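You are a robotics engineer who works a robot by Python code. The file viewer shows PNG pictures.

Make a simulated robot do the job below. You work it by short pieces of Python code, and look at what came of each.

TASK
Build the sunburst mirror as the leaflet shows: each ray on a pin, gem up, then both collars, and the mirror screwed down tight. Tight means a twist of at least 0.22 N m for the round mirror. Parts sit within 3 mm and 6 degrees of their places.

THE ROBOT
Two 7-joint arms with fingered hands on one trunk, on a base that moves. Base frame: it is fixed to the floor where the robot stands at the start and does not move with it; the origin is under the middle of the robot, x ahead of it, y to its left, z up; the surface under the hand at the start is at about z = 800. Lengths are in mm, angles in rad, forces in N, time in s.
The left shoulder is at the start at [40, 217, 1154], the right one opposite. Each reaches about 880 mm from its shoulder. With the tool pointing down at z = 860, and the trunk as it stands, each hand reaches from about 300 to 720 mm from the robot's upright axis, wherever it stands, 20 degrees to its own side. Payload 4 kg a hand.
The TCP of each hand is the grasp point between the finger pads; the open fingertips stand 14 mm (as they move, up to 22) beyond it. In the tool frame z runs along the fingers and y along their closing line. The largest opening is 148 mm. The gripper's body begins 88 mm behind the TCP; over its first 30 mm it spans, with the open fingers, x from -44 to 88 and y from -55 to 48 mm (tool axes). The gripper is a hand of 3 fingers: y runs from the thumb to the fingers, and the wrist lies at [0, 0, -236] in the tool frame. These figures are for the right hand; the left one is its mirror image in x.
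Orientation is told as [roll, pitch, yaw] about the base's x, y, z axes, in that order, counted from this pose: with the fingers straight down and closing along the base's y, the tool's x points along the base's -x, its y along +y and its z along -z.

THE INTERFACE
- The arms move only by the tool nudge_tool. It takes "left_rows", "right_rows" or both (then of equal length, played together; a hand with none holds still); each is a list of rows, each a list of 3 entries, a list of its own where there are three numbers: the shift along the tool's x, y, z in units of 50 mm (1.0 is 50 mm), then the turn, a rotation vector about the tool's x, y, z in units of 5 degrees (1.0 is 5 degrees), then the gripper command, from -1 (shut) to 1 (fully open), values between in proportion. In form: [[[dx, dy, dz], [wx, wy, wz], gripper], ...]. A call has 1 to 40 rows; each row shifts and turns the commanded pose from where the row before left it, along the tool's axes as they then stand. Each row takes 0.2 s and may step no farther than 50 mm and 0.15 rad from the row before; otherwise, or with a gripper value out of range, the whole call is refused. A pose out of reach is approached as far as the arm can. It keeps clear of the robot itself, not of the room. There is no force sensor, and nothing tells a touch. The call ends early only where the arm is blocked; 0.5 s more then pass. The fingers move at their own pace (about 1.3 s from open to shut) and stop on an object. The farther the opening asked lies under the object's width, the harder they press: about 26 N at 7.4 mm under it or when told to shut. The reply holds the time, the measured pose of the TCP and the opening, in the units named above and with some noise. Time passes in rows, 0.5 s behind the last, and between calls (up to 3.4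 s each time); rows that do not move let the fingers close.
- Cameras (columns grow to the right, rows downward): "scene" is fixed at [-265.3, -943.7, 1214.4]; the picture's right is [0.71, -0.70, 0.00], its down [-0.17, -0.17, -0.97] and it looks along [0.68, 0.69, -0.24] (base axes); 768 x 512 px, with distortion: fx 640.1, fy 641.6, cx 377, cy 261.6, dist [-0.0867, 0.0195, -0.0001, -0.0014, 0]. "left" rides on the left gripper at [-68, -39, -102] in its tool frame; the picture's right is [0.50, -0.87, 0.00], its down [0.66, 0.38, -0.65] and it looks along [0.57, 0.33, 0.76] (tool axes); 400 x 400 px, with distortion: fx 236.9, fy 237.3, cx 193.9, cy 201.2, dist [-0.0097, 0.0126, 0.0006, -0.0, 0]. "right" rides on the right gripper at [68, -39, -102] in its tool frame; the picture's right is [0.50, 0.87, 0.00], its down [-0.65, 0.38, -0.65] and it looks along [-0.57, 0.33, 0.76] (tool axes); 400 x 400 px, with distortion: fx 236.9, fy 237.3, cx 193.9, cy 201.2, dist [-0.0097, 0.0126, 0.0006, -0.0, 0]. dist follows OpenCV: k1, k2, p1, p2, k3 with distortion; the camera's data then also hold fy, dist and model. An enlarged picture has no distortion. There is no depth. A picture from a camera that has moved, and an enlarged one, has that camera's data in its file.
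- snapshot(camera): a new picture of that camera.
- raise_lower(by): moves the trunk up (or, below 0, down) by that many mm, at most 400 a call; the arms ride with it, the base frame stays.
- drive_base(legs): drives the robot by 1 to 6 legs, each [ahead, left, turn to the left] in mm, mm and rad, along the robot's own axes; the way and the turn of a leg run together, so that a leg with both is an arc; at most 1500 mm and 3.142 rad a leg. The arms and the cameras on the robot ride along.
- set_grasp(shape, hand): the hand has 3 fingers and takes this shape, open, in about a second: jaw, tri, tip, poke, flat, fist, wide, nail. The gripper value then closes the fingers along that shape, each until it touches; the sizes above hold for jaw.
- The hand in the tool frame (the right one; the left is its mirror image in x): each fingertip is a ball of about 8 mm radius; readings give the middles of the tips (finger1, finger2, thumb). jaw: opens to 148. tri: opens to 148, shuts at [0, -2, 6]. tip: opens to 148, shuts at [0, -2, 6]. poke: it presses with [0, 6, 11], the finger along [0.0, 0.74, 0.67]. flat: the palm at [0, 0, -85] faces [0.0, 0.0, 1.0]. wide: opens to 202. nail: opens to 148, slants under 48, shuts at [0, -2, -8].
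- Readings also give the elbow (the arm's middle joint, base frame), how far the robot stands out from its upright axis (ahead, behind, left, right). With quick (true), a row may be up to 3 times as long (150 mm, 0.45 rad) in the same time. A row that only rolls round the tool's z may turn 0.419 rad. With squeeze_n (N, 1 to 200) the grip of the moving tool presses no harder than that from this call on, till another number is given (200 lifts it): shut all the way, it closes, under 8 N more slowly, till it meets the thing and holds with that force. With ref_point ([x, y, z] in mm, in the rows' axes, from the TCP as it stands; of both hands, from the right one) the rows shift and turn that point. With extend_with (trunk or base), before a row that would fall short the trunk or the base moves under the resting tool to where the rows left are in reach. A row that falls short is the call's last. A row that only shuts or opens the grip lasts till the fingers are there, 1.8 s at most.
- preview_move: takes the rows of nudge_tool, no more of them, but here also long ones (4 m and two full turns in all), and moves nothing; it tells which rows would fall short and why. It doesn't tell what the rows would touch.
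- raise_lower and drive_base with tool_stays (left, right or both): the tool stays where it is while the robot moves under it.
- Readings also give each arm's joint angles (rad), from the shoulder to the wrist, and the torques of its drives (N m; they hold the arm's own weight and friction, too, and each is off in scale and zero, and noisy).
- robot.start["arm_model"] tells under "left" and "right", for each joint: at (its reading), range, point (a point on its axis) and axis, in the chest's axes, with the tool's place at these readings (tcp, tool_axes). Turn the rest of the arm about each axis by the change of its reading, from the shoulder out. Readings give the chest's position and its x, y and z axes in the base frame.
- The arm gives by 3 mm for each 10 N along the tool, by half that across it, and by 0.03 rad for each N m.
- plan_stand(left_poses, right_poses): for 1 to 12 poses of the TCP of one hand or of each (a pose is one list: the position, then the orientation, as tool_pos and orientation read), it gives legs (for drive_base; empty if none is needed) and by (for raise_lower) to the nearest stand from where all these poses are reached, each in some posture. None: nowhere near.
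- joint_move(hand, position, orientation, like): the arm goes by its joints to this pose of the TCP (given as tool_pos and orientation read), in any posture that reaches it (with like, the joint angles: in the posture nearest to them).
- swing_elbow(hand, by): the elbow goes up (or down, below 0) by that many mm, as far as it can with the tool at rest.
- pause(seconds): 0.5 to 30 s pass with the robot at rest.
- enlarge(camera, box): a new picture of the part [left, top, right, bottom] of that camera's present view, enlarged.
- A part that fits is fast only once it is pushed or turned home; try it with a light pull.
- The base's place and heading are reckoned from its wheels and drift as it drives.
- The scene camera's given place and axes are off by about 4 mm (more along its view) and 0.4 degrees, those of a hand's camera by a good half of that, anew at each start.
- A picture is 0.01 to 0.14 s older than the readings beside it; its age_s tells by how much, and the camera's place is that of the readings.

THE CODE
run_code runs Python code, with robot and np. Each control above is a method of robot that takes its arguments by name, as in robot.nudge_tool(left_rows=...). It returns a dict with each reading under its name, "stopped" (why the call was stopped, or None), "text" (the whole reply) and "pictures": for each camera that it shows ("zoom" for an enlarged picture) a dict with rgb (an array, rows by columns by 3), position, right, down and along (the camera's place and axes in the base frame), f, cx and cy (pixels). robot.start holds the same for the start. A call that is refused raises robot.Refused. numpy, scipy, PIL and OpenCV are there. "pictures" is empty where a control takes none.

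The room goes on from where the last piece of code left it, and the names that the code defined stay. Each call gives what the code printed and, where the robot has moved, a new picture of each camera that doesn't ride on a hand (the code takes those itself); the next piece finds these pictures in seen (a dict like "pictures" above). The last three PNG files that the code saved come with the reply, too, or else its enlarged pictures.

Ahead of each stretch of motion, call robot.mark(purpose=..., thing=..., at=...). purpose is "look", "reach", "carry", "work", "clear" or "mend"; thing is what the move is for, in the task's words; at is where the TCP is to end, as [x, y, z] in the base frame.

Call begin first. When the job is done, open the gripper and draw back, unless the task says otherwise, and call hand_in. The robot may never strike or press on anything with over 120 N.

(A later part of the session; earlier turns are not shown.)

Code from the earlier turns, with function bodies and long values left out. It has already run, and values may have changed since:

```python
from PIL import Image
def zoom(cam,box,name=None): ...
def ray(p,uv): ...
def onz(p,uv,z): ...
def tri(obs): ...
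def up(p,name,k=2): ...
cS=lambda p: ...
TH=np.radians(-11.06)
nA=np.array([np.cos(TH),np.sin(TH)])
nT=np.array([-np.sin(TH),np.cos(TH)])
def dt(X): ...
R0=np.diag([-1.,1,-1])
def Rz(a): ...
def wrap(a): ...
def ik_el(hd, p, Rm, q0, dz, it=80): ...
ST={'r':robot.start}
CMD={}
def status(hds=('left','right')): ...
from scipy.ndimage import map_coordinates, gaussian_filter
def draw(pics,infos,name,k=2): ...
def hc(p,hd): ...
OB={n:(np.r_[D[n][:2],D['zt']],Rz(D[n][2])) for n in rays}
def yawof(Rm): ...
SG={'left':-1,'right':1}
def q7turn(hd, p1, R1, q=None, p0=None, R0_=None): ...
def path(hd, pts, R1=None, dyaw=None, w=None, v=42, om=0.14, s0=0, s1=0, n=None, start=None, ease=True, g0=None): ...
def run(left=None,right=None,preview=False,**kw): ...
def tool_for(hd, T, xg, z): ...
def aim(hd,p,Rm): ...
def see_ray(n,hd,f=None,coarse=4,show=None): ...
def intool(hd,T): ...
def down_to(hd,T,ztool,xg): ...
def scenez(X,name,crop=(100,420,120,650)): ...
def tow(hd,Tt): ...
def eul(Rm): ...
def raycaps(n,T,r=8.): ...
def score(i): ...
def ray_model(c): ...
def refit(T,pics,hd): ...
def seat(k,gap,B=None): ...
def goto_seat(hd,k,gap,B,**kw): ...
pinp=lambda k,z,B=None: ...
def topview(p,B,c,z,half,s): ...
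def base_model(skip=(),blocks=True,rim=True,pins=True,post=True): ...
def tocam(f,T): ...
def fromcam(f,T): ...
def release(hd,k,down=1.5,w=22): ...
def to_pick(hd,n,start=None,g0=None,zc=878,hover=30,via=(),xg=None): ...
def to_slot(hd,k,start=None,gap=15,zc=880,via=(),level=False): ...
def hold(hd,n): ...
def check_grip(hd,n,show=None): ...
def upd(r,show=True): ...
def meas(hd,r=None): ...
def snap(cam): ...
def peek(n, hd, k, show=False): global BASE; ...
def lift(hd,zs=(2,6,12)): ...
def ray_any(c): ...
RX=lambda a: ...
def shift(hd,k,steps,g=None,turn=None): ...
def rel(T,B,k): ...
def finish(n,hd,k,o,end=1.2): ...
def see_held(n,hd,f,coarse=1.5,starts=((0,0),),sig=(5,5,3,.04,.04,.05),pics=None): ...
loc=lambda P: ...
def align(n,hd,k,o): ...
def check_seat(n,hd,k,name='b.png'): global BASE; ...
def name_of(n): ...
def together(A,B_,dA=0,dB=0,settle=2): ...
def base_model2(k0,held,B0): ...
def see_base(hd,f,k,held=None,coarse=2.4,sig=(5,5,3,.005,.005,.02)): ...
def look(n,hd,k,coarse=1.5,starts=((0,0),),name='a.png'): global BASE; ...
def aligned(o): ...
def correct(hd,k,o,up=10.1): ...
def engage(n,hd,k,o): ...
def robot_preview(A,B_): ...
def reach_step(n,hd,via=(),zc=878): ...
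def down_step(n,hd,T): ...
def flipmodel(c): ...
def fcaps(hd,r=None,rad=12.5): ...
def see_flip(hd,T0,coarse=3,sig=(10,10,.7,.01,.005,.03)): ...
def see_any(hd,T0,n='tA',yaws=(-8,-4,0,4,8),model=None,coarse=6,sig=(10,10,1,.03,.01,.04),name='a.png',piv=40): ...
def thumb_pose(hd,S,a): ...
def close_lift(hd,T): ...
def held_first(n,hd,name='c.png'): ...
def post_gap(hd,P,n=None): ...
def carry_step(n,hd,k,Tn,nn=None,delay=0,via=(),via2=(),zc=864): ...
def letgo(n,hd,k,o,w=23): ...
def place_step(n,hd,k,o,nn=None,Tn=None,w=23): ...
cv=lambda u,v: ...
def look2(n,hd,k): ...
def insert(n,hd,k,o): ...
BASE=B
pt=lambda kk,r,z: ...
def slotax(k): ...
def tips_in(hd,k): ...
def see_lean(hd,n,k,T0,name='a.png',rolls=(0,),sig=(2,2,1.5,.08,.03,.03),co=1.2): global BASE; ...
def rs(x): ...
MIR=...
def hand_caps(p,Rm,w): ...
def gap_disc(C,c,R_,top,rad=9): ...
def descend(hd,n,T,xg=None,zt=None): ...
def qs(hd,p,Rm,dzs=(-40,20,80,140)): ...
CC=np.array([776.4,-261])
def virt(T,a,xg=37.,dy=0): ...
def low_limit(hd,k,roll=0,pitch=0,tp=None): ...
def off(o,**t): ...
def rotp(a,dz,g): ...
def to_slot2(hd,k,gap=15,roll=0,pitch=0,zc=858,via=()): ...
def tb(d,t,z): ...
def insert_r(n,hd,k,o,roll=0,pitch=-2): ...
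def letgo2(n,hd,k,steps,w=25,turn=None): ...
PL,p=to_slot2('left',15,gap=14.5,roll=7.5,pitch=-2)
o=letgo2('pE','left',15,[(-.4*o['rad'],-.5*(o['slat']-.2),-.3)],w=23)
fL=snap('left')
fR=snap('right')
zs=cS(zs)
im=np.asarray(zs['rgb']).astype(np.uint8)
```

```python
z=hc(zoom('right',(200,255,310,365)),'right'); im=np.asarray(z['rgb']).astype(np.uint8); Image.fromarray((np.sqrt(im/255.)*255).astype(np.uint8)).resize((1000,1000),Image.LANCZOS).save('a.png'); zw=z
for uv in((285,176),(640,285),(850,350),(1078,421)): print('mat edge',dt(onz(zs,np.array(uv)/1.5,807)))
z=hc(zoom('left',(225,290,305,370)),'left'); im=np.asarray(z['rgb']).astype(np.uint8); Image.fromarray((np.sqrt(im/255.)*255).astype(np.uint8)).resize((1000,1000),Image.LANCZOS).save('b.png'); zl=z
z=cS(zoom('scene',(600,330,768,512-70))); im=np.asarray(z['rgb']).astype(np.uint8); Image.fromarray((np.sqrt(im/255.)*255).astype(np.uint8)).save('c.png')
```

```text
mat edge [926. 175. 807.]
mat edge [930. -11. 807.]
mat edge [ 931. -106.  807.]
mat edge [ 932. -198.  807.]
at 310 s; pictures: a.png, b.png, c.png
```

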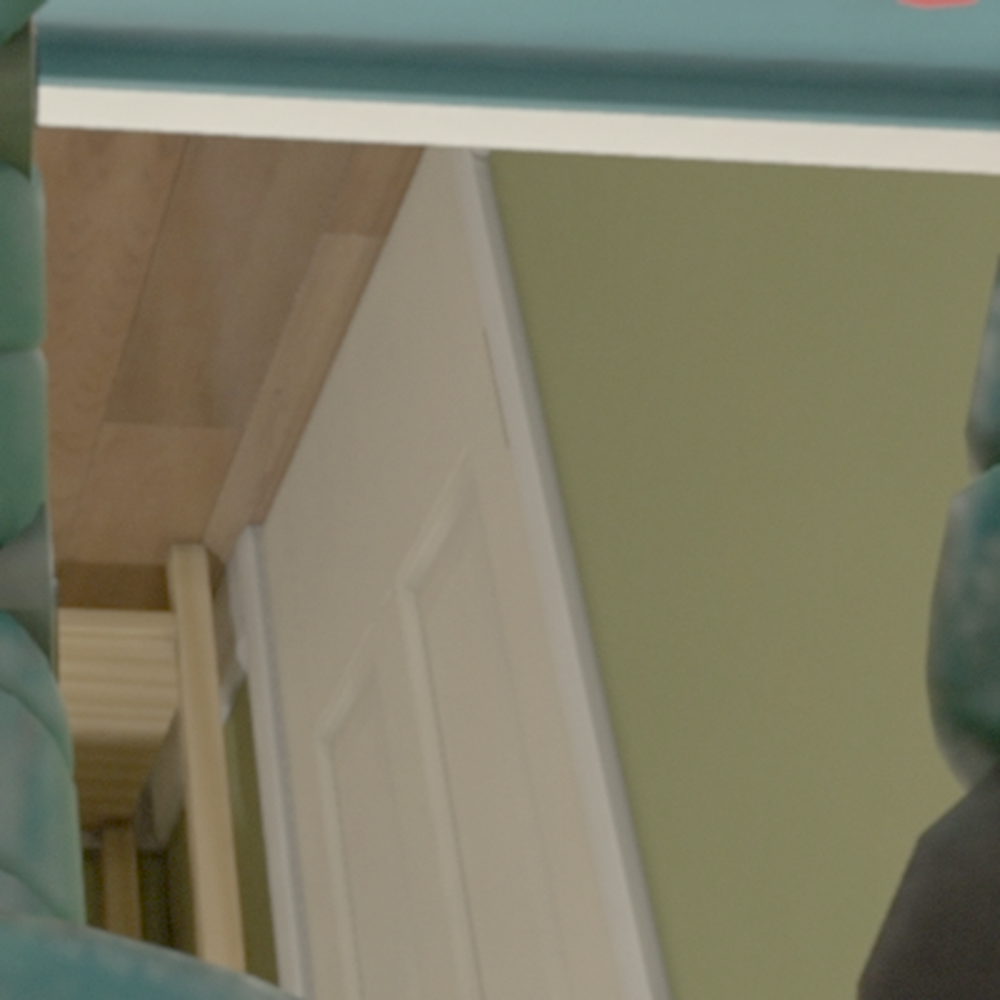

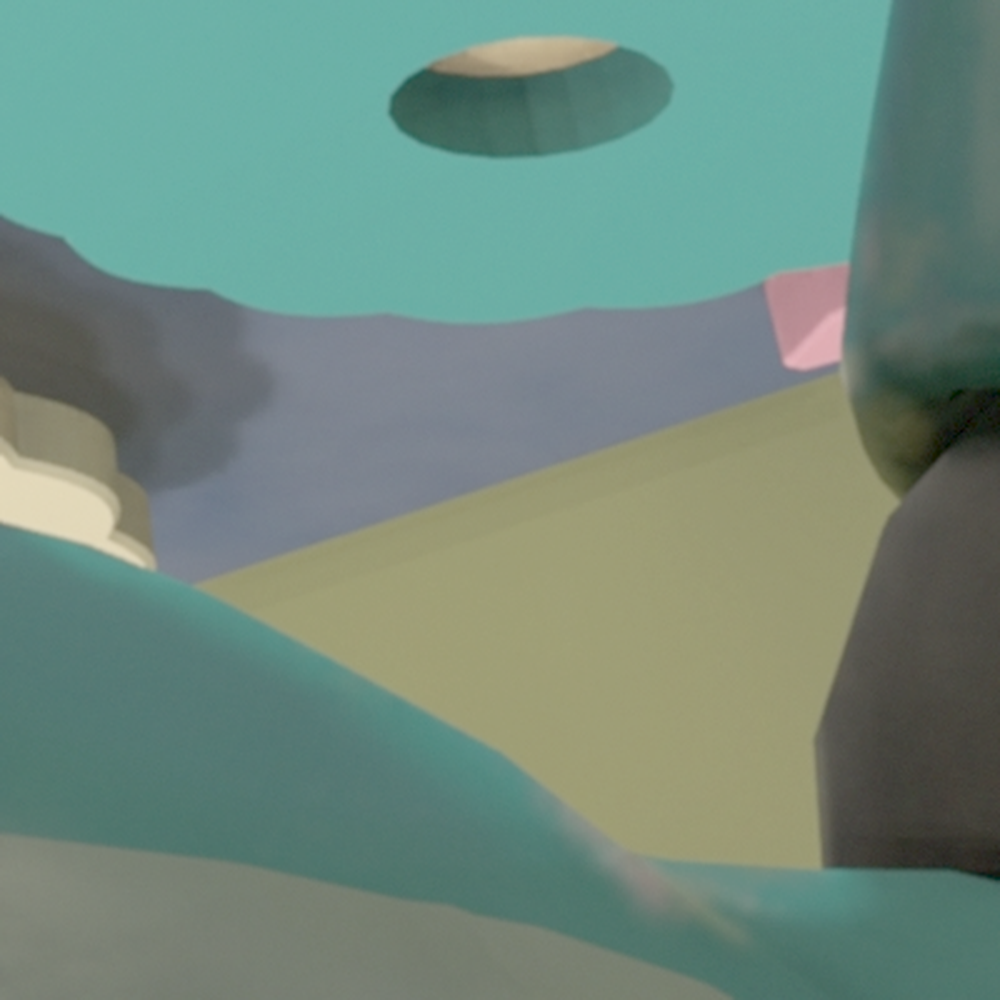

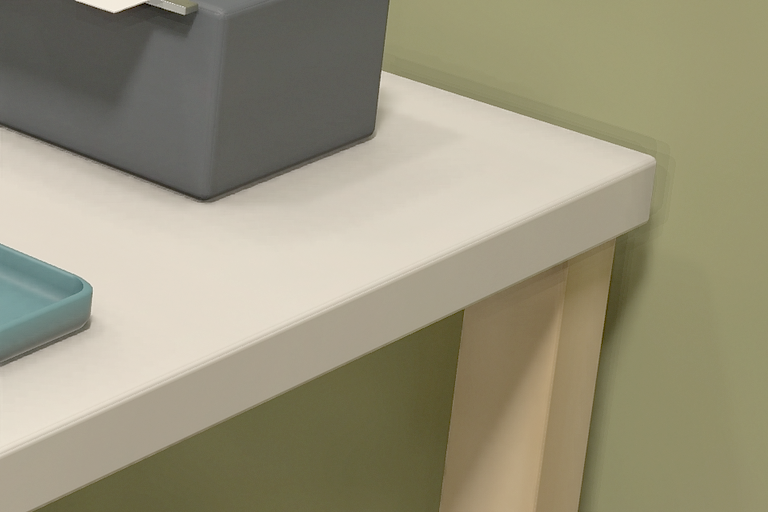

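```python
for uv in((426,150),(345,335),(262,523),(245,527)): print('door foot',dt(onz(zw,np.array(uv)/2.5,0)).round(0))
for uv in((195,585),(500,478),(838,374)): print('mat edge L',dt(onz(zl,np.array(uv)/2.5,809.6)).round(1),dt(onz(zl,np.array(uv)/2.5,807)).round(1))
X,e=tri([(zl,np.array([532,97])/2.5),(zs,np.array([216,237])/1.5)]); print('teal hole',X,dt(X),e)
X,e=tri([(zl,np.array([792,369])/2.5),(zs,np.array([518,250])/1.5)]); print('pH tip',X,dt(X),e)
for uv,z_ in(((347,215),816.3),((471,240),817.5),((604,347),828)): print(dt(onz(zs,np.array(uv)/1.5,z_)).round(1))
print({k:(np.array(v['point']).round(0).tolist(),v['range']) for k,v in enumerate(robot.start['arm_model']['right']['joints'])} if 'joints' in robot.start['arm_model']['right'] else robot.start['arm_model']['right'])
```

```text
door foot [  980. -1714.     0.]
door foot [  980. -2015.     0.]
door foot [  981. -2397.     0.]
door foot [  965. -2407.    -0.]
mat edge L [ 921. -102.  810.] [ 928. -108.  807.]
mat edge L [920. -44. 810.] [927. -49. 807.]
mat edge L [923.   8. 810.] [929.   4. 807.]
teal hole [792.59 -92.52 829.33] [796.  61. 829.] [0.49, 0.49]
pH tip [ 884.18 -155.11  817.93] [898.  17. 818.] [0.61, 0.61]
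[885.  93. 816.]
[896.  39. 818.]
[ 817. -104.  828.]
{'at': [1.812, 0.83043, -1.27985, 2.06717, -2.11988, 2.42618, 1.96437], 'range': [[-1.15192, 2.96706], [-0.40143, 2.56563], [-2.56563, 2.56563], [0.03491, 2.51327], [-2.86234, 2.86234], [-2.86234, 2.86234], [-3.00197, 3.00197]], 'point': [[34.6, -145.6, 1.1], [34.6, -215.7, 1.1], [106.3, -296.6, 19.2], [292.1, -465.9, 74.8], [338.7, -394.3, 113.8], [382.2, -220.6, 173.7], [382.6, -220.6, 118.7]], 'axis': [[0.0, -1.0, 0.0007], [0.2434, -0.0007, -0.9699], [0.6543, -0.7381, 0.1647], [-0.4385, -0.1928, 0.8778], [0.2303, 0.92, 0.3171], [-0.3283, 0.7993, -0.5033], [0.008, -0.0006, -1.0]], 'slides': [False, False, False, False, False, False, False], 'tcp': [384.1, -220.7, -62.0], 'tool_axes': [[-1.0, -0.0004, -0.008], [-0.0004, 1.0, -0.0006], [0.008, -0.0006, -1.0]]}
at 310 s; pictures: none, as the robot has not moved
```

```python
def joint_rz(f,hd,uv,a,side,b=8.):
    p,Rm=meas(hd); u=np.array([np.cos(np.radians(a)),np.sin(np.radians(a)),0]); nr=np.array([u[1],-u[0],0])*side
    o_,d_=ray(f,np.array(uv,float)); o_=Rm.T@(o_-p); d_=Rm.T@d_; s=(b-o_@nr)/(d_@nr); X=o_+s*d_; return round(X@u,1),round(X[2],1)
fR=snap('right')
print(ST['r']['right_fingertips'])
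for uv,a,sd in(((553/2,307/2),30,1),((722/2,356/2),30,1),((198/2,305/2),270,-1),((30/2,358/2),270,-1)): print([joint_rz(fR,'right',uv,a,sd,b) for b in(5.5,8,10)])
zs=scenez(np.array([meas('right')[0]+[x,y,z] for x in(-60,60) for y in(-60,60) for z in(0,90)]),'a.png',crop=(0,512,0,768))
```

```text
[[21.7, 11.7, -9.0], [-22.0, 12.3, -8.1], [-0.1, -24.7, -8.1]]
[(np.float64(44.9), np.float64(-12.6)), (np.float64(44.7), np.float64(-16.3)), (np.float64(44.5), np.float64(-19.2))]
[(np.float64(62.5), np.float64(-42.8)), (np.float64(61.5), np.float64(-45.2)), (np.float64(60.8), np.float64(-47.1))]
[(np.float64(46.7), np.float64(-13.5)), (np.float64(46.3), np.float64(-17.0)), (np.float64(46.0), np.float64(-19.9))]
[(np.float64(62.4), np.float64(-43.5)), (np.float64(61.4), np.float64(-45.8)), (np.float64(60.6), np.float64(-47.6))]
at 310 s; pictures: a.png
```

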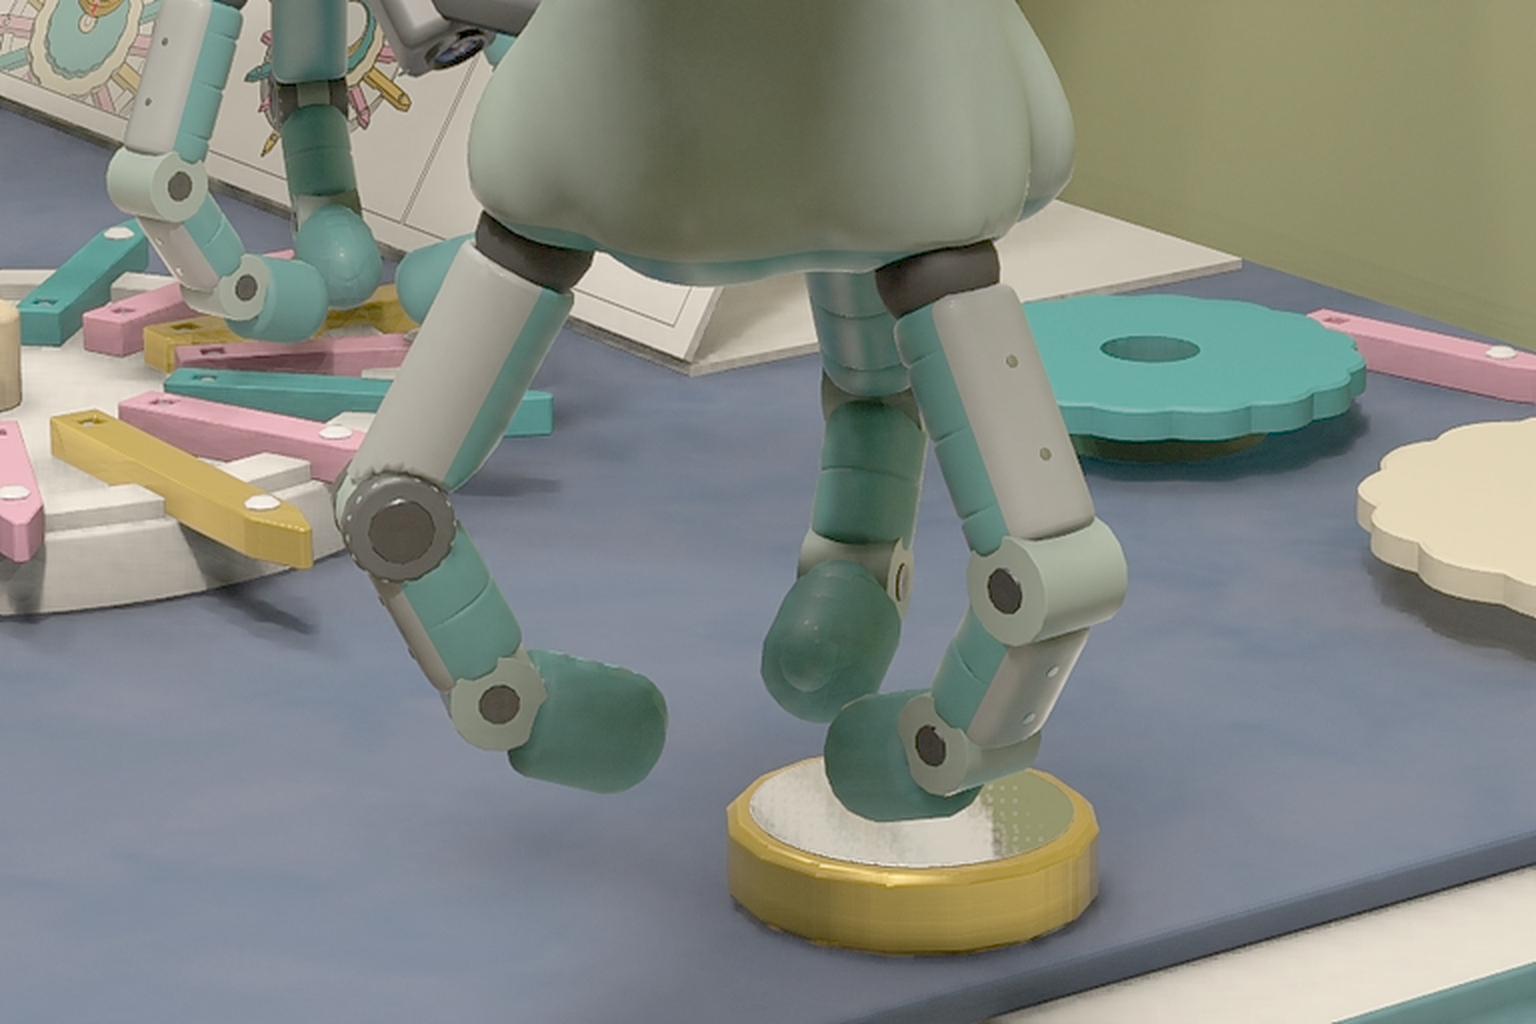

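```python
TH_=(tb(883.5,89.5,818.8),Rz(np.radians(-79-11.06))); TCc=tb(795,61.5,0)[:2]
for xg in(37,40,43,46,52):
    row=[]
    for a in(0,5,10,15):
        for w,dy in((30,2.),):
            p,Rm=tool_for('right',virt(TH_,a,xg,dy),xg,818.8-8.3); C=hand_caps(p,Rm,w)
            tl=[(TH_[1].T@(C[j]-TH_[0]))[:2].round(0).tolist() for j in(0,12,24)]
            row.append('a%d %.1f wall %.0f'%(a,gap_disc(C,TCc,54,830,rad=8),max(dt(c)[0] for c in C)+10))
    print(xg,row,tl)
def stand(d,t,a,cz=1152):
    h_=np.radians(a)+TH; Rc=Rz(h_); return tb(d,t,cz)+Rc@[10,0,0],Rc
def qs2(hd,p,Rm,st,dzs=(20,80)):
    c,Rc=st; out=[]
    for q7 in(-2.5,0,2.5):
        for dz in dzs:
            q0=np.array([1.6,.3,-1.9,1.4,-2,1.5,q7]); q1,e,el=ik_el(hd,Rc.T@(p-c),Rc.T@Rm,q0,dz)
            if e<2: out.append((dz,round(float(q1[6]),1),round(float(q1[3]),1)))
    return sorted(set(out))
for d,t,a in((95,110,35),(100,110,42),(100,150,45),(100,110,50)):
    st=stand(d,t,a); print(d,t,a,'R shoulder',dt(st[0]+st[1]@[34.6,-215.7,0]).round(0))
    p,Rm=tool_for('right',TH_,40,810.5); print('  pH',qs2('right',p,Rm,st))
    p,Rm=tool_for('right',seat(3,0),37,835); print('  slot3',qs2('right',p,Rm,st))
    for nm,P_ in(('cream',np.r_[CC,827]),('base',BASE[0]+[0,0,30]),('mirror',np.r_[MIR[:2],820])): print('  ',nm,qs2('right',P_,Rz(np.pi)@R0,st))
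    print('   L base',qs2('left',tb(440,260,835),Rz(np.pi)@R0,st))
```

```text
37 ['a0 -4.1 wall 948', 'a5 -2.2 wall 952', 'a10 0.1 wall 955', 'a15 2.8 wall 958'] [[14.0, 12.0], [52.0, 23.0], [42.0, -16.0]]
40 ['a0 -2.7 wall 948', 'a5 -0.7 wall 952', 'a10 1.8 wall 956', 'a15 4.4 wall 959'] [[17.0, 12.0], [55.0, 23.0], [45.0, -16.0]]
43 ['a0 -1.2 wall 949', 'a5 1.0 wall 953', 'a10 3.3 wall 956', 'a15 6.1 wall 959'] [[20.0, 12.0], [58.0, 23.0], [48.0, -16.0]]
46 ['a0 0.4 wall 950', 'a5 2.5 wall 953', 'a10 4.9 wall 957', 'a15 7.9 wall 960'] [[23.0, 12.0], [61.0, 23.0], [51.0, -16.0]]
52 ['a0 3.4 wall 951', 'a5 5.8 wall 955', 'a10 8.6 wall 958', 'a15 11.9 wall 961'] [[29.0, 12.0], [67.0, 23.0], [57.0, -16.0]]
95 110 35 R shoulder [ 255.  -41. 1152.]
  pH []
  slot3 [(20, 1.7, 1.8), (80, 1.8, 1.8)]
   cream [(20, -1.8, 1.2), (80, -1.6, 1.2)]
   base [(20, -0.3, 2.1), (80, -0.2, 2.1)]
   mirror [(20, -1.3, 2.3), (80, -1.1, 2.3)]
   L base [(20, 2.4, 1.8), (80, 2.5, 1.8)]
100 110 42 R shoulder [ 277.  -20. 1152.]
  pH [(20, 2.8, 0.6), (80, 3.0, 0.6)]
  slot3 [(20, 1.8, 1.9), (80, 1.9, 1.9)]
   cream [(20, -1.8, 1.3), (80, -1.6, 1.3)]
   base [(20, -0.3, 2.2), (80, -0.1, 2.2)]
   mirror [(20, -1.4, 2.3), (80, -1.2, 2.3)]
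   L base [(20, 2.3, 1.8), (80, 2.5, 1.8)]
100 150 45 R shoulder [ 284.   29. 1152.]
  pH [(20, 2.8, 0.7), (80, 3.0, 0.7)]
  slot3 [(20, 1.8, 2.0), (80, 2.0, 2.0)]
   cream [(20, -1.7, 1.3), (80, -1.7, 1.3)]
   base [(20, -0.3, 2.4), (80, -0.1, 2.4)]
   mirror [(20, -1.6, 2.3), (80, -1.4, 2.3)]
   L base [(20, 2.3, 1.7), (80, 2.5, 1.7)]
100 110 50 R shoulder [ 294.    6. 1152.]
  pH [(20, 2.9, 0.8), (80, 3.1, 0.8)]
  slot3 [(20, 1.8, 2.0), (80, 2.0, 2.0)]
   cream [(80, -1.6, 1.4)]
   base [(20, -0.2, 2.4), (80, -0.0, 2.4)]
   mirror [(20, -1.5, 2.3), (80, -1.3, 2.3)]
   L base [(20, 2.2, 1.6), (80, 2.3, 1.6)]
at 310 s; pictures: none, as the robot has not moved
```

```python
s=CMD['left'][0]
robot.mark(purpose='clear',thing='pink ray',at=(meas('left')[0]+[0,0,45]).tolist())
run(left=path('left',[s+[0,0,45]],Rz(yawof(CMD['left'][1]@R0.T))@R0,v=20,w=35,s0=8))
a=np.radians(48); L=26*(a/2)/np.sin(a/2)
robot.mark(purpose='reach',thing='pink ray',at=tb(629,110,902).tolist())
r=upd(robot.drive_base(legs=[[L*np.cos(a/2),-L*np.sin(a/2),a]])); print(r['text'][:400]); print(r['stopped'])
for hd in('left','right'): CMD[hd]=meas(hd)
status(); print(dt(np.r_[ST['r']['robot x, y, heading'][:2],0]),np.degrees(ST['r']['robot x, y, heading'][2]-TH), dt(meas('left')[0]),dt(meas('right')[0]))
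fR=snap('right'); up(fR,'a.png',2); fL=snap('left'); up(fL,'b.png',2)
```

```text
STOPPED: stopped in leg 1: the robot was blocked (the scanner: something stands in the base's way); the commanded pose is now the measured one
clock: 315.2
left_tool_pos: [640.9, 102.0, 896.9]
left_orientation: [0.001, 0.002, 2.692]
left_width: 33.1
left_shape: nail
left_fingertips: [[-22.1, 13.2, -8.2], [22.2, 13.1, -8.0], [-0.1, -25.0, -8.4]]
left_joint angles: [1.428, 0.265, -1.396, 1.436, -2.435, 2.073, 1.63]
left_joint torques: [17.06, 0.06, 3.21, -1.55, -0.1, 0.22, -0.19]
left_elbow: [512.5, 352.5, 1108.6]
right_tool_pos: [421.6, -
stopped in leg 1: the robot was blocked (the scanner: something stands in the base's way); the commanded pose is now the measured one
left pos [640.9 102.  896.9] ori [  0.06   0.11 154.24] w 33.1 q [ 1.43  0.27 -1.4   1.44 -2.44  2.07  1.63] elb [ 435.  444. 1109.]
    err [0. 0. 0.] [0. 0. 0.] tips [[-22.1, 13.2, -8.2], [22.2, 13.1, -8.0], [-0.1, -25.0, -8.4]]
right pos [ 421.6 -323.   903.8] ori [   0.23    0.06 -117.63] w 33.5 q [ 2.04  1.38 -2.15  2.21 -2.1   1.71 -2.44] elb [ 284. -436. 1180.]
    err [0. 0. 0.] [0. 0. 0.] tips [[21.7, 11.7, -9.0], [-22.0, 12.3, -8.1], [-0.1, -24.7, -8.1]]
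t 315.2 base [99.1, 95.0, -0.06] chest [101.8, 92.0, 1151.8]
[ 79. 112.   0.] 7.622253229215062 [609. 223. 897.] [ 476. -236.  904.]
at 315 s; pictures: scene, a.png, b.png
```

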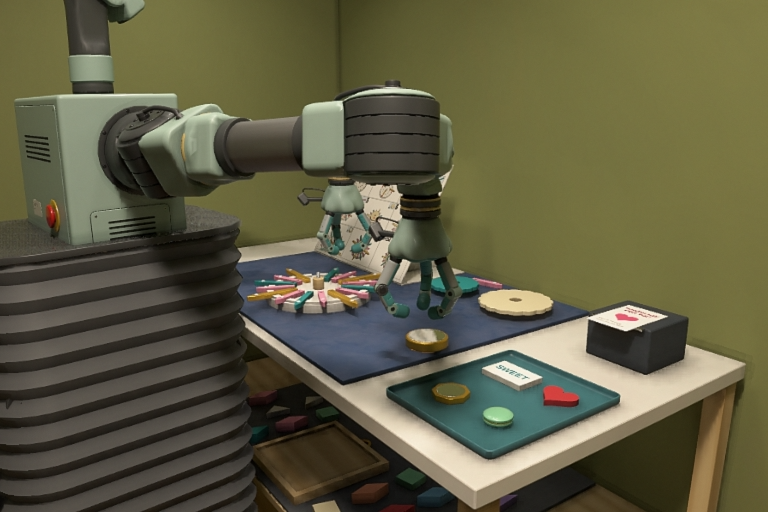

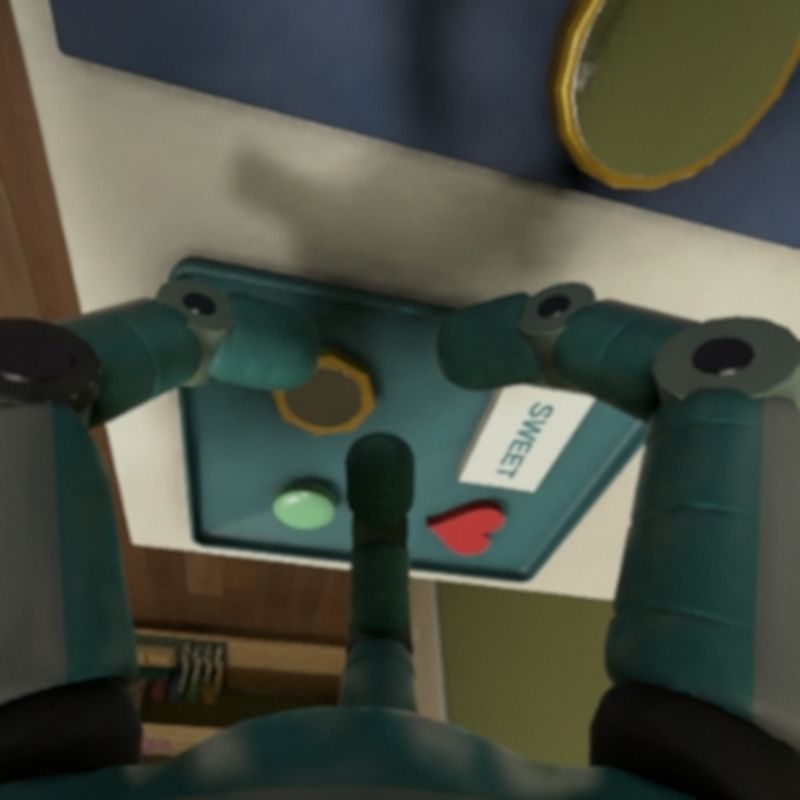

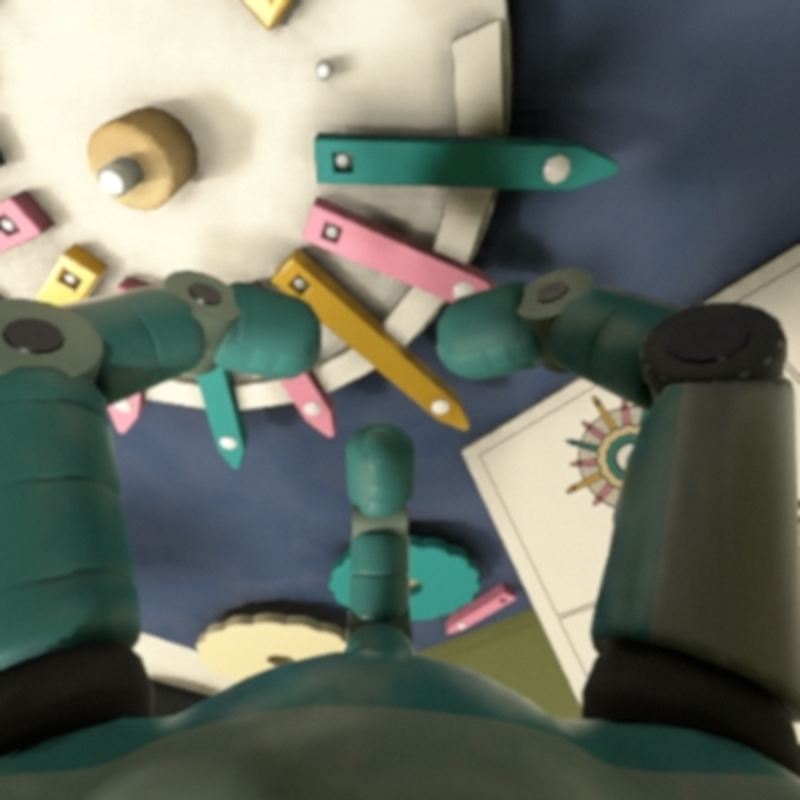

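```python
print(r['text'])
st=stand(70,112,55.5)
p,Rm=tool_for('right',virt(TH_,9,40,3),40,810.5); print('  pH',qs2('right',p,Rm,st))
p,Rm=tool_for('right',seat(3,0),37,835); print('  slot3',qs2('right',p,Rm,st))
for nm,P_ in(('cream',np.r_[CC,827]),('base',BASE[0]+[0,0,30]),('mirror',np.r_[MIR[:2],820])): print('  ',nm,qs2('right',P_,Rz(np.pi)@R0,st))
robot.mark(purpose='reach',thing='pink ray',at=tb(595,176,902).tolist())
r=upd(robot.drive_base(legs=[[-7.0,4.3,np.radians(48)]])); print(r['stopped'])
for hd in('left','right'): CMD[hd]=meas(hd)
status(); print(dt(np.r_[ST['r']['robot x, y, heading'][:2],0]),np.degrees(ST['r']['robot x, y, heading'][2]-TH), dt(meas('left')[0]),dt(meas('right')[0]))
fR=snap('right'); up(fR,'a.png',2); fL=snap('left'); up(fL,'b.png',2)
```

```text
clock: 315.2
left_tool_pos: [640.9, 102.0, 896.9]
left_orientation: [0.001, 0.002, 2.692]
left_width: 33.1
left_shape: nail
left_fingertips: [[-22.1, 13.2, -8.2], [22.2, 13.1, -8.0], [-0.1, -25.0, -8.4]]
left_joint angles: [1.428, 0.265, -1.396, 1.436, -2.435, 2.073, 1.63]
left_joint torques: [17.06, 0.06, 3.21, -1.55, -0.1, 0.22, -0.19]
left_elbow: [512.5, 352.5, 1108.6]
right_tool_pos: [421.6, -323.0, 903.8]
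right_orientation: [0.004, 0.001, -2.053]
right_width: 33.5
right_shape: nail
right_fingertips: [[21.7, 11.7, -9.0], [-22.0, 12.3, -8.1], [-0.1, -24.7, -8.1]]
right_joint angles: [2.044, 1.382, -2.15, 2.208, -2.1, 1.709, -2.44]
right_joint torques: [8.17, -8.1, 5.13, -0.7, 0.06, -0.05, -0.06]
right_elbow: [195.5, -482.5, 1180.5]
trunk travel left (down, up): [-324.0, 182.0]
robot x, y, heading: [99.1, 95.0, -0.06]
stands out: [599.0, 276.0, 351.0, 645.0]
chest position: [101.8, 92.0, 1151.8]
chest axes: [[0.9982, -0.0606, -0.0041], [0.0606, 0.9982, 0.0016], [0.004, -0.0019, 1.0]]
stopped in leg 1: the robot was blocked (the scanner: something stands in the base's way); the commanded pose is now the measured one
  pH [(20, 2.5, 0.6), (80, 2.7, 0.6)]
  slot3 [(20, 1.8, 2.0), (80, 1.9, 2.0)]
   cream [(20, -1.9, 1.2), (80, -1.7, 1.2)]
   base [(20, -0.3, 2.3), (80, -0.1, 2.3)]
   mirror [(20, -1.6, 2.2), (80, -1.4, 2.2)]
None
left pos [445.8 506.8 895.7] ori [   0.06    0.17 -157.51] w 33.1 q [ 1.43  0.26 -1.4   1.44 -2.44  2.07  1.63] elb [  61.  599. 1110.]
    err [0. 0. 0.] [0. 0. 0.] tips [[-22.1, 13.2, -8.2], [22.2, 13.1, -8.0], [-0.1, -25.0, -8.4]]
right pos [616.1  60.4 903.3] ori [  0.29   0.11 -69.33] w 33.5 q [ 2.04  1.38 -2.15  2.21 -2.1   1.71 -2.44] elb [ 613. -100. 1179.]
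    err [0. 0. 0.] [0. 0. 0.] tips [[21.7, 11.7, -9.0], [-22.0, 12.3, -8.1], [-0.1, -24.7, -8.1]]
t 317.9 base [88.3, 94.2, 0.783] chest [93.9, 96.5, 1152.5]
[ 69. 109.   0.] 55.92259535874346 [340. 583. 896.] [593. 177. 903.]
at 318 s; pictures: scene, a.png, b.png
```

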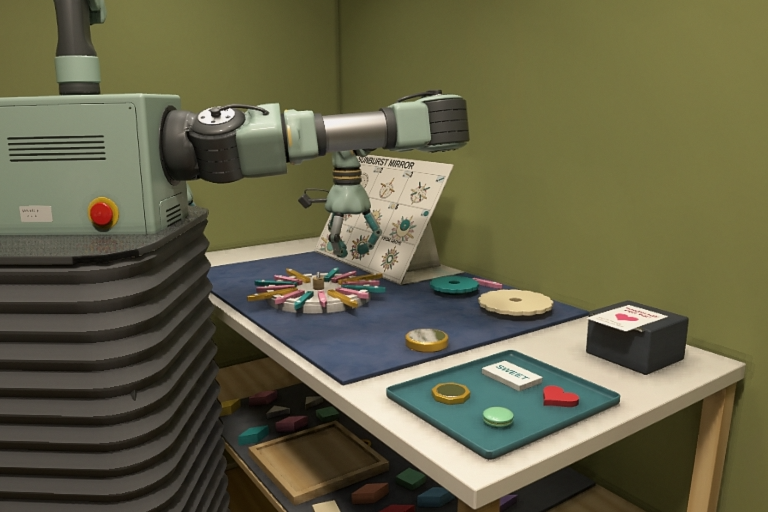

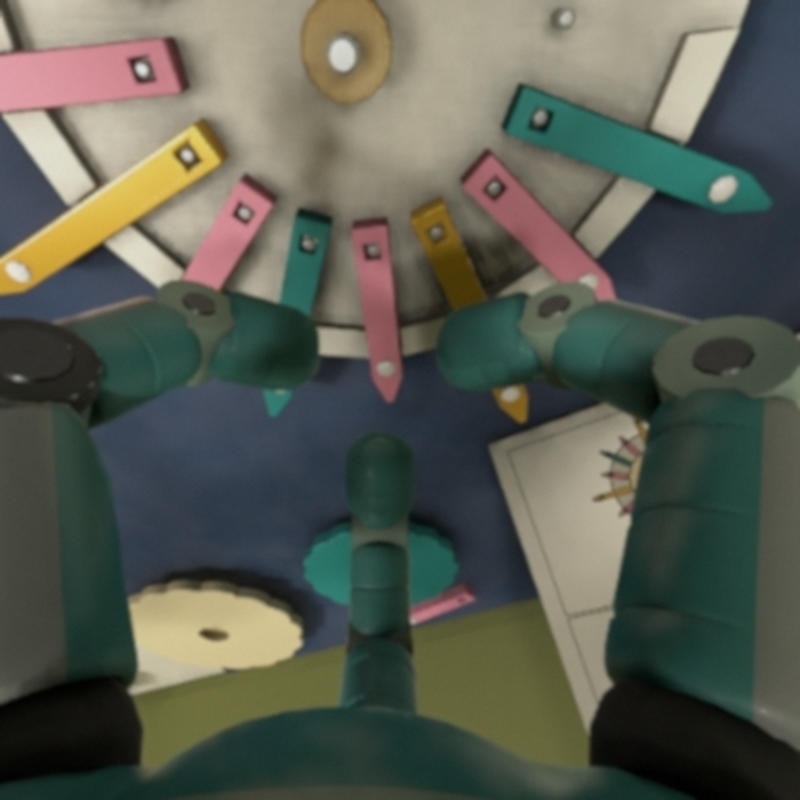

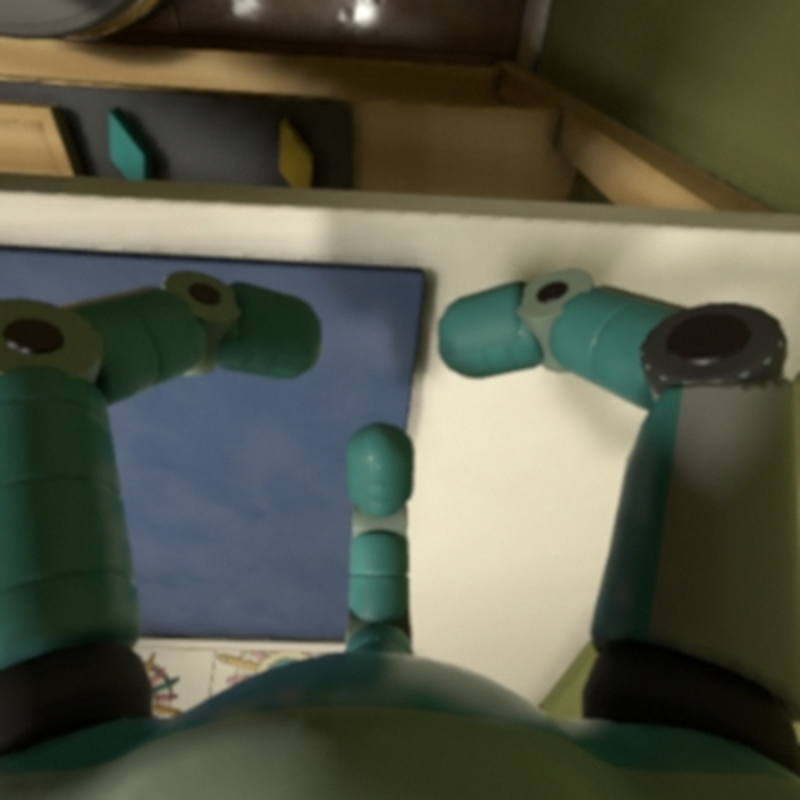

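```python
Bold=BASE
best=None
for dy in(-1.2,0,1.2):
    BASE=(Bold[0],Rz(yawof(Bold[1])+np.radians(dy)))
    B,ib,zb=see_base('right',fR,15,None,coarse=7.5,sig=(10,10,3,.005,.005,.03))
    if best is None or score(ib)>best[0]: best=(score(ib),B,ib,zb)
sc,B,ib,zb=best; BASE=B; draw(zb[:3],[ib]*3,'a.png',1); print(Bold[0],eul(Bold[1]),'->',B[0],eul(B[1]))
print('post top',onz(fR,(343/2,55/2),865.5))
```

```text
base [559.41  94.19 829.61] ypr [-11.58   0.16   0.13] n 252 mad 0.136 score 3.87
base [559.37  94.19 829.82] ypr [-11.55   0.24   0.11] n 252 mad 0.138 score 3.89
base [558.93  94.28 830.16] ypr [-11.37   0.16   0.18] n 249 mad 0.146 score 3.89
[558.74  95.37 828.91] [-12.17   0.07  -0.1 ] -> [558.93  94.28 830.16] [-11.37   0.16   0.18]
post top [559.46  94.39 865.5 ]
at 318 s; pictures: a.png
```

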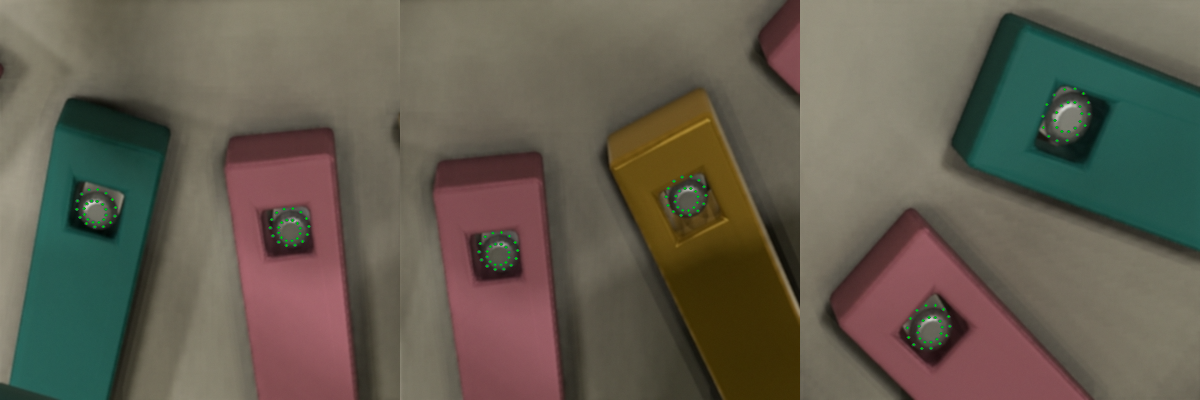

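```python
OB['pH']=TH_
p,Rm=tool_for('right',virt(TH_,9,40,3),40,850); pc,Rc=aim('right',p,Rm)
d,q,e=q7turn('right',p,Rm); print(np.degrees(d),q,e)
d=wrap(yawof(Rc)-yawof(CMD['right'][1]))-2*np.pi; print(np.degrees(d))
PR=path('right',[tb(690,70,895),tb(820,40,880),pc+[0,0,14],pc],Rc,d,v=30,om=.145,s0=0,s1=85,w=31); print(len(PR))
def arm_track(hd,P):
    out=[]
    for p_,R_,_ in P:
        cam=p_+R_@[68*SG[hd] if False else (68 if hd=='right' else -68),-39,-102]; out.append((dt(p_).round(0).tolist(),dt(cam).round(0).tolist()))
    return out
for x in arm_track('right',PR)[::4]: print(x)
r=run(right=PR,preview=True)
```

```text
-371.688499041084 [ 1.43  1.18 -1.66  0.61 -1.93  1.68  2.68] 0.0003056429763151868
-371.6883311760206
50
([595.0, 176.0, 903.0], [527.0, 216.0, 1005.0])
([610.0, 159.0, 902.0], [572.0, 228.0, 1004.0])
([627.0, 140.0, 900.0], [633.0, 218.0, 1002.0])
([643.0, 122.0, 899.0], [691.0, 184.0, 1001.0])
([660.0, 103.0, 898.0], [734.0, 130.0, 999.0])
([678.0, 85.0, 896.0], [754.0, 68.0, 998.0])
([698.0, 71.0, 894.0], [753.0, 14.0, 996.0])
([721.0, 63.0, 891.0], [737.0, -14.0, 993.0])
([746.0, 57.0, 889.0], [717.0, -16.0, 991.0])
([770.0, 52.0, 886.0], [706.0, 6.0, 988.0])
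([794.0, 46.0, 883.0], [716.0, 43.0, 985.0])
([819.0, 43.0, 880.0], [751.0, 83.0, 981.0])
([897.0, 53.0, 860.0], [837.0, 104.0, 962.0])
preview 50 every row is in reach
right fingertips at the last pose, as now bent (base frame): [[901.0, -97.0, 858.0], [908.0, -141.0, 858.0], [868.0, -125.0, 858.0]]
at 318 s; pictures: scene
```

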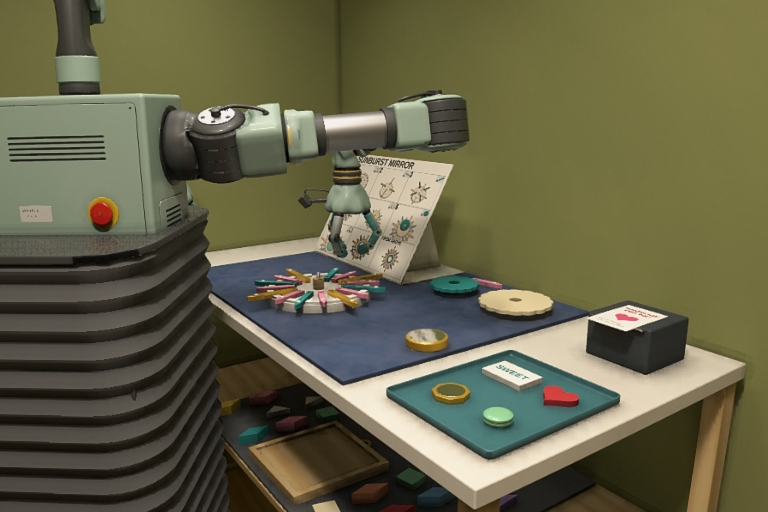

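```python
z=hc(zoom('left',(235,0,315,80)),'left'); im=np.asarray(z['rgb']).astype(np.uint8); Image.fromarray((np.sqrt(im/255.)*255).astype(np.uint8)).resize((800,800),Image.LANCZOS).save('a.png'); zl=z
zs=cS(zoom('scene',(290,0,410,80))); im=np.asarray(zs['rgb']).astype(float); col=im[100:400].mean((0,2)); print(np.argmin(gaussian_filter(col,3)), col[240:400:8].round(0))
Image.fromarray(np.clip((im-im.mean())*4+128,0,255).astype(np.uint8)).save('b.png')
```

```text
315 [56. 56. 56. 56. 56. 55. 55. 54. 47. 39. 41. 48. 49. 50. 50. 51. 51. 52. 52. 53.]
at 318 s; pictures: a.png, b.png
```

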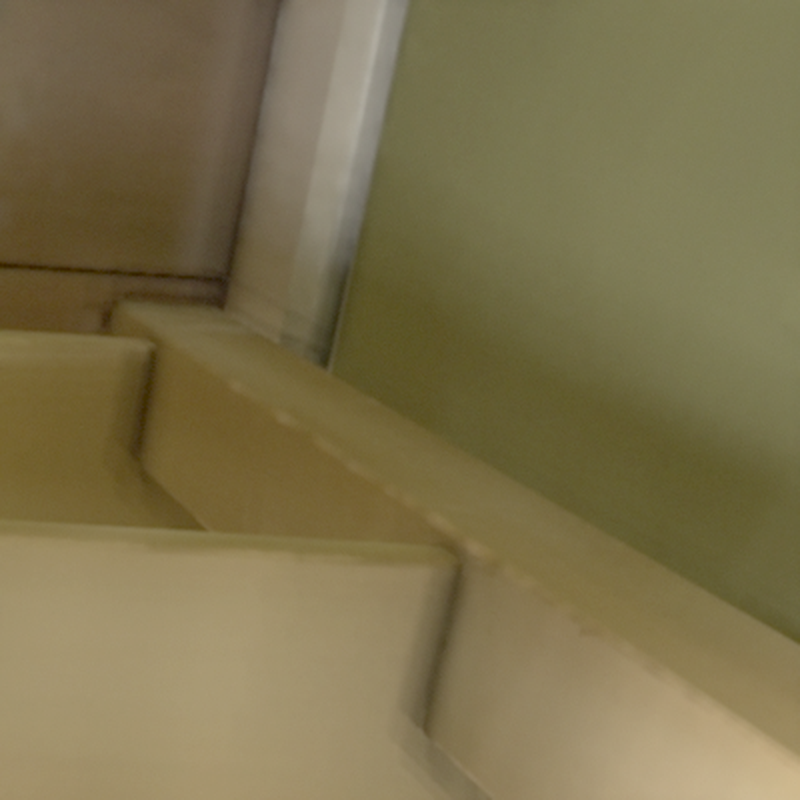

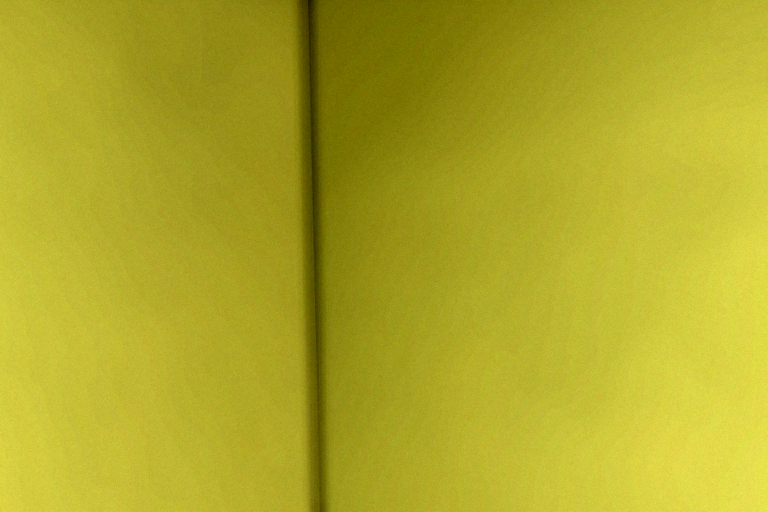

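```python
for uv in((279,10),(252,150),(226,295)): print('skirting foot',dt(onz(zl,np.array(uv)/2,0)).round(0))
o_,d_=ray(zs,np.array([315.,250])); o2=dt(o_); d2=dt(o_+d_*1000)-o2
for t_ in(790,820,850,870,890): print(t_,(o2+d2*(t_-o2[1])/d2[1]).round(0))
```

```text
skirting foot [260. 802.   0.]
skirting foot [296. 802.   0.]
skirting foot [335. 803.   0.]
790 [ 937.  790. 1409.]
820 [ 955.  820. 1412.]
850 [ 972.  850. 1416.]
870 [ 983.  870. 1418.]
890 [ 995.  890. 1420.]
at 318 s; pictures: none, as the robot has not moved
```

```python
p,Rm=tool_for('right',virt(TH_,8,40,3),40,851); p=p-tb(10,0,0); pc,Rc=aim('right',p,Rm)
d=wrap(yawof(Rc)-yawof(CMD['right'][1]))-2*np.pi
PR=path('right',[tb(690,70,895),tb(820,42,880),pc+[0,0,12]-tb(6,0,0),pc],Rc,d,v=16,om=.148,s0=0,s1=60,w=31); print(len(PR))
robot.mark(purpose='reach',thing='pink ray',at=p.tolist())
run(right=PR+[PR[-1]]); status()
TH2,i=see_ray('pH','right',coarse=6); print('score %.2f'%score(i),dt(TH2[0]),intool('right',TH2)[0]); draw([i['S'][0]['p']],[i],'b.png',1); fR=snap('right'); up(fR,'a.png',2)
zs=scenez(np.array([meas('right')[0]+[x,y,z] for x in(-70,70) for y in(-70,70) for z in(-45,90)]),'c.png',crop=(0,512,0,768))
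```

```text
50
left pos [446.2 507.  895.4] ori [   0.06    0.17 -157.51] w 33.1 q [ 1.42  0.27 -1.4   1.44 -2.43  2.07  1.63] elb [  58.  601. 1108.]
    err [ 0.4  0.2 -0.3] [0. 0. 0.] tips [[-22.1, 13.2, -8.2], [22.2, 13.1, -8.0], [-0.1, -25.0, -8.4]]
right pos [ 884.5 -118.1  853.7] ori [  0.11  -0.06 -81.76] w 31.2 q [ 1.56  1.25 -1.86  0.78 -1.84  1.61  2.81] elb [ 631.  -51. 1145.]
    err [ 1.99 -0.08  2.67] [-0.01 -0.06  0.26] tips [[20.3, 11.5, -8.0], [-21.2, 12.2, -8.9], [-0.6, -24.2, -7.6]]
t 329.2 base [88.3, 94.1, 0.783] chest [94.6, 96.4, 1154.4]
pH pos [881.98 -80.12 819.35] yaw -87.91 dx [-2.28  1.53  0.65] [0.01 0.09 2.15] n 178 199 mad 0.058 sd [0.14 0.09 0.42] [0.17 0.16 0.1 ]
score 4.53 [881.  91. 819.] [39.07  3.12 34.91]
at 329 s; pictures: scene, b.png, a.png, c.png
```

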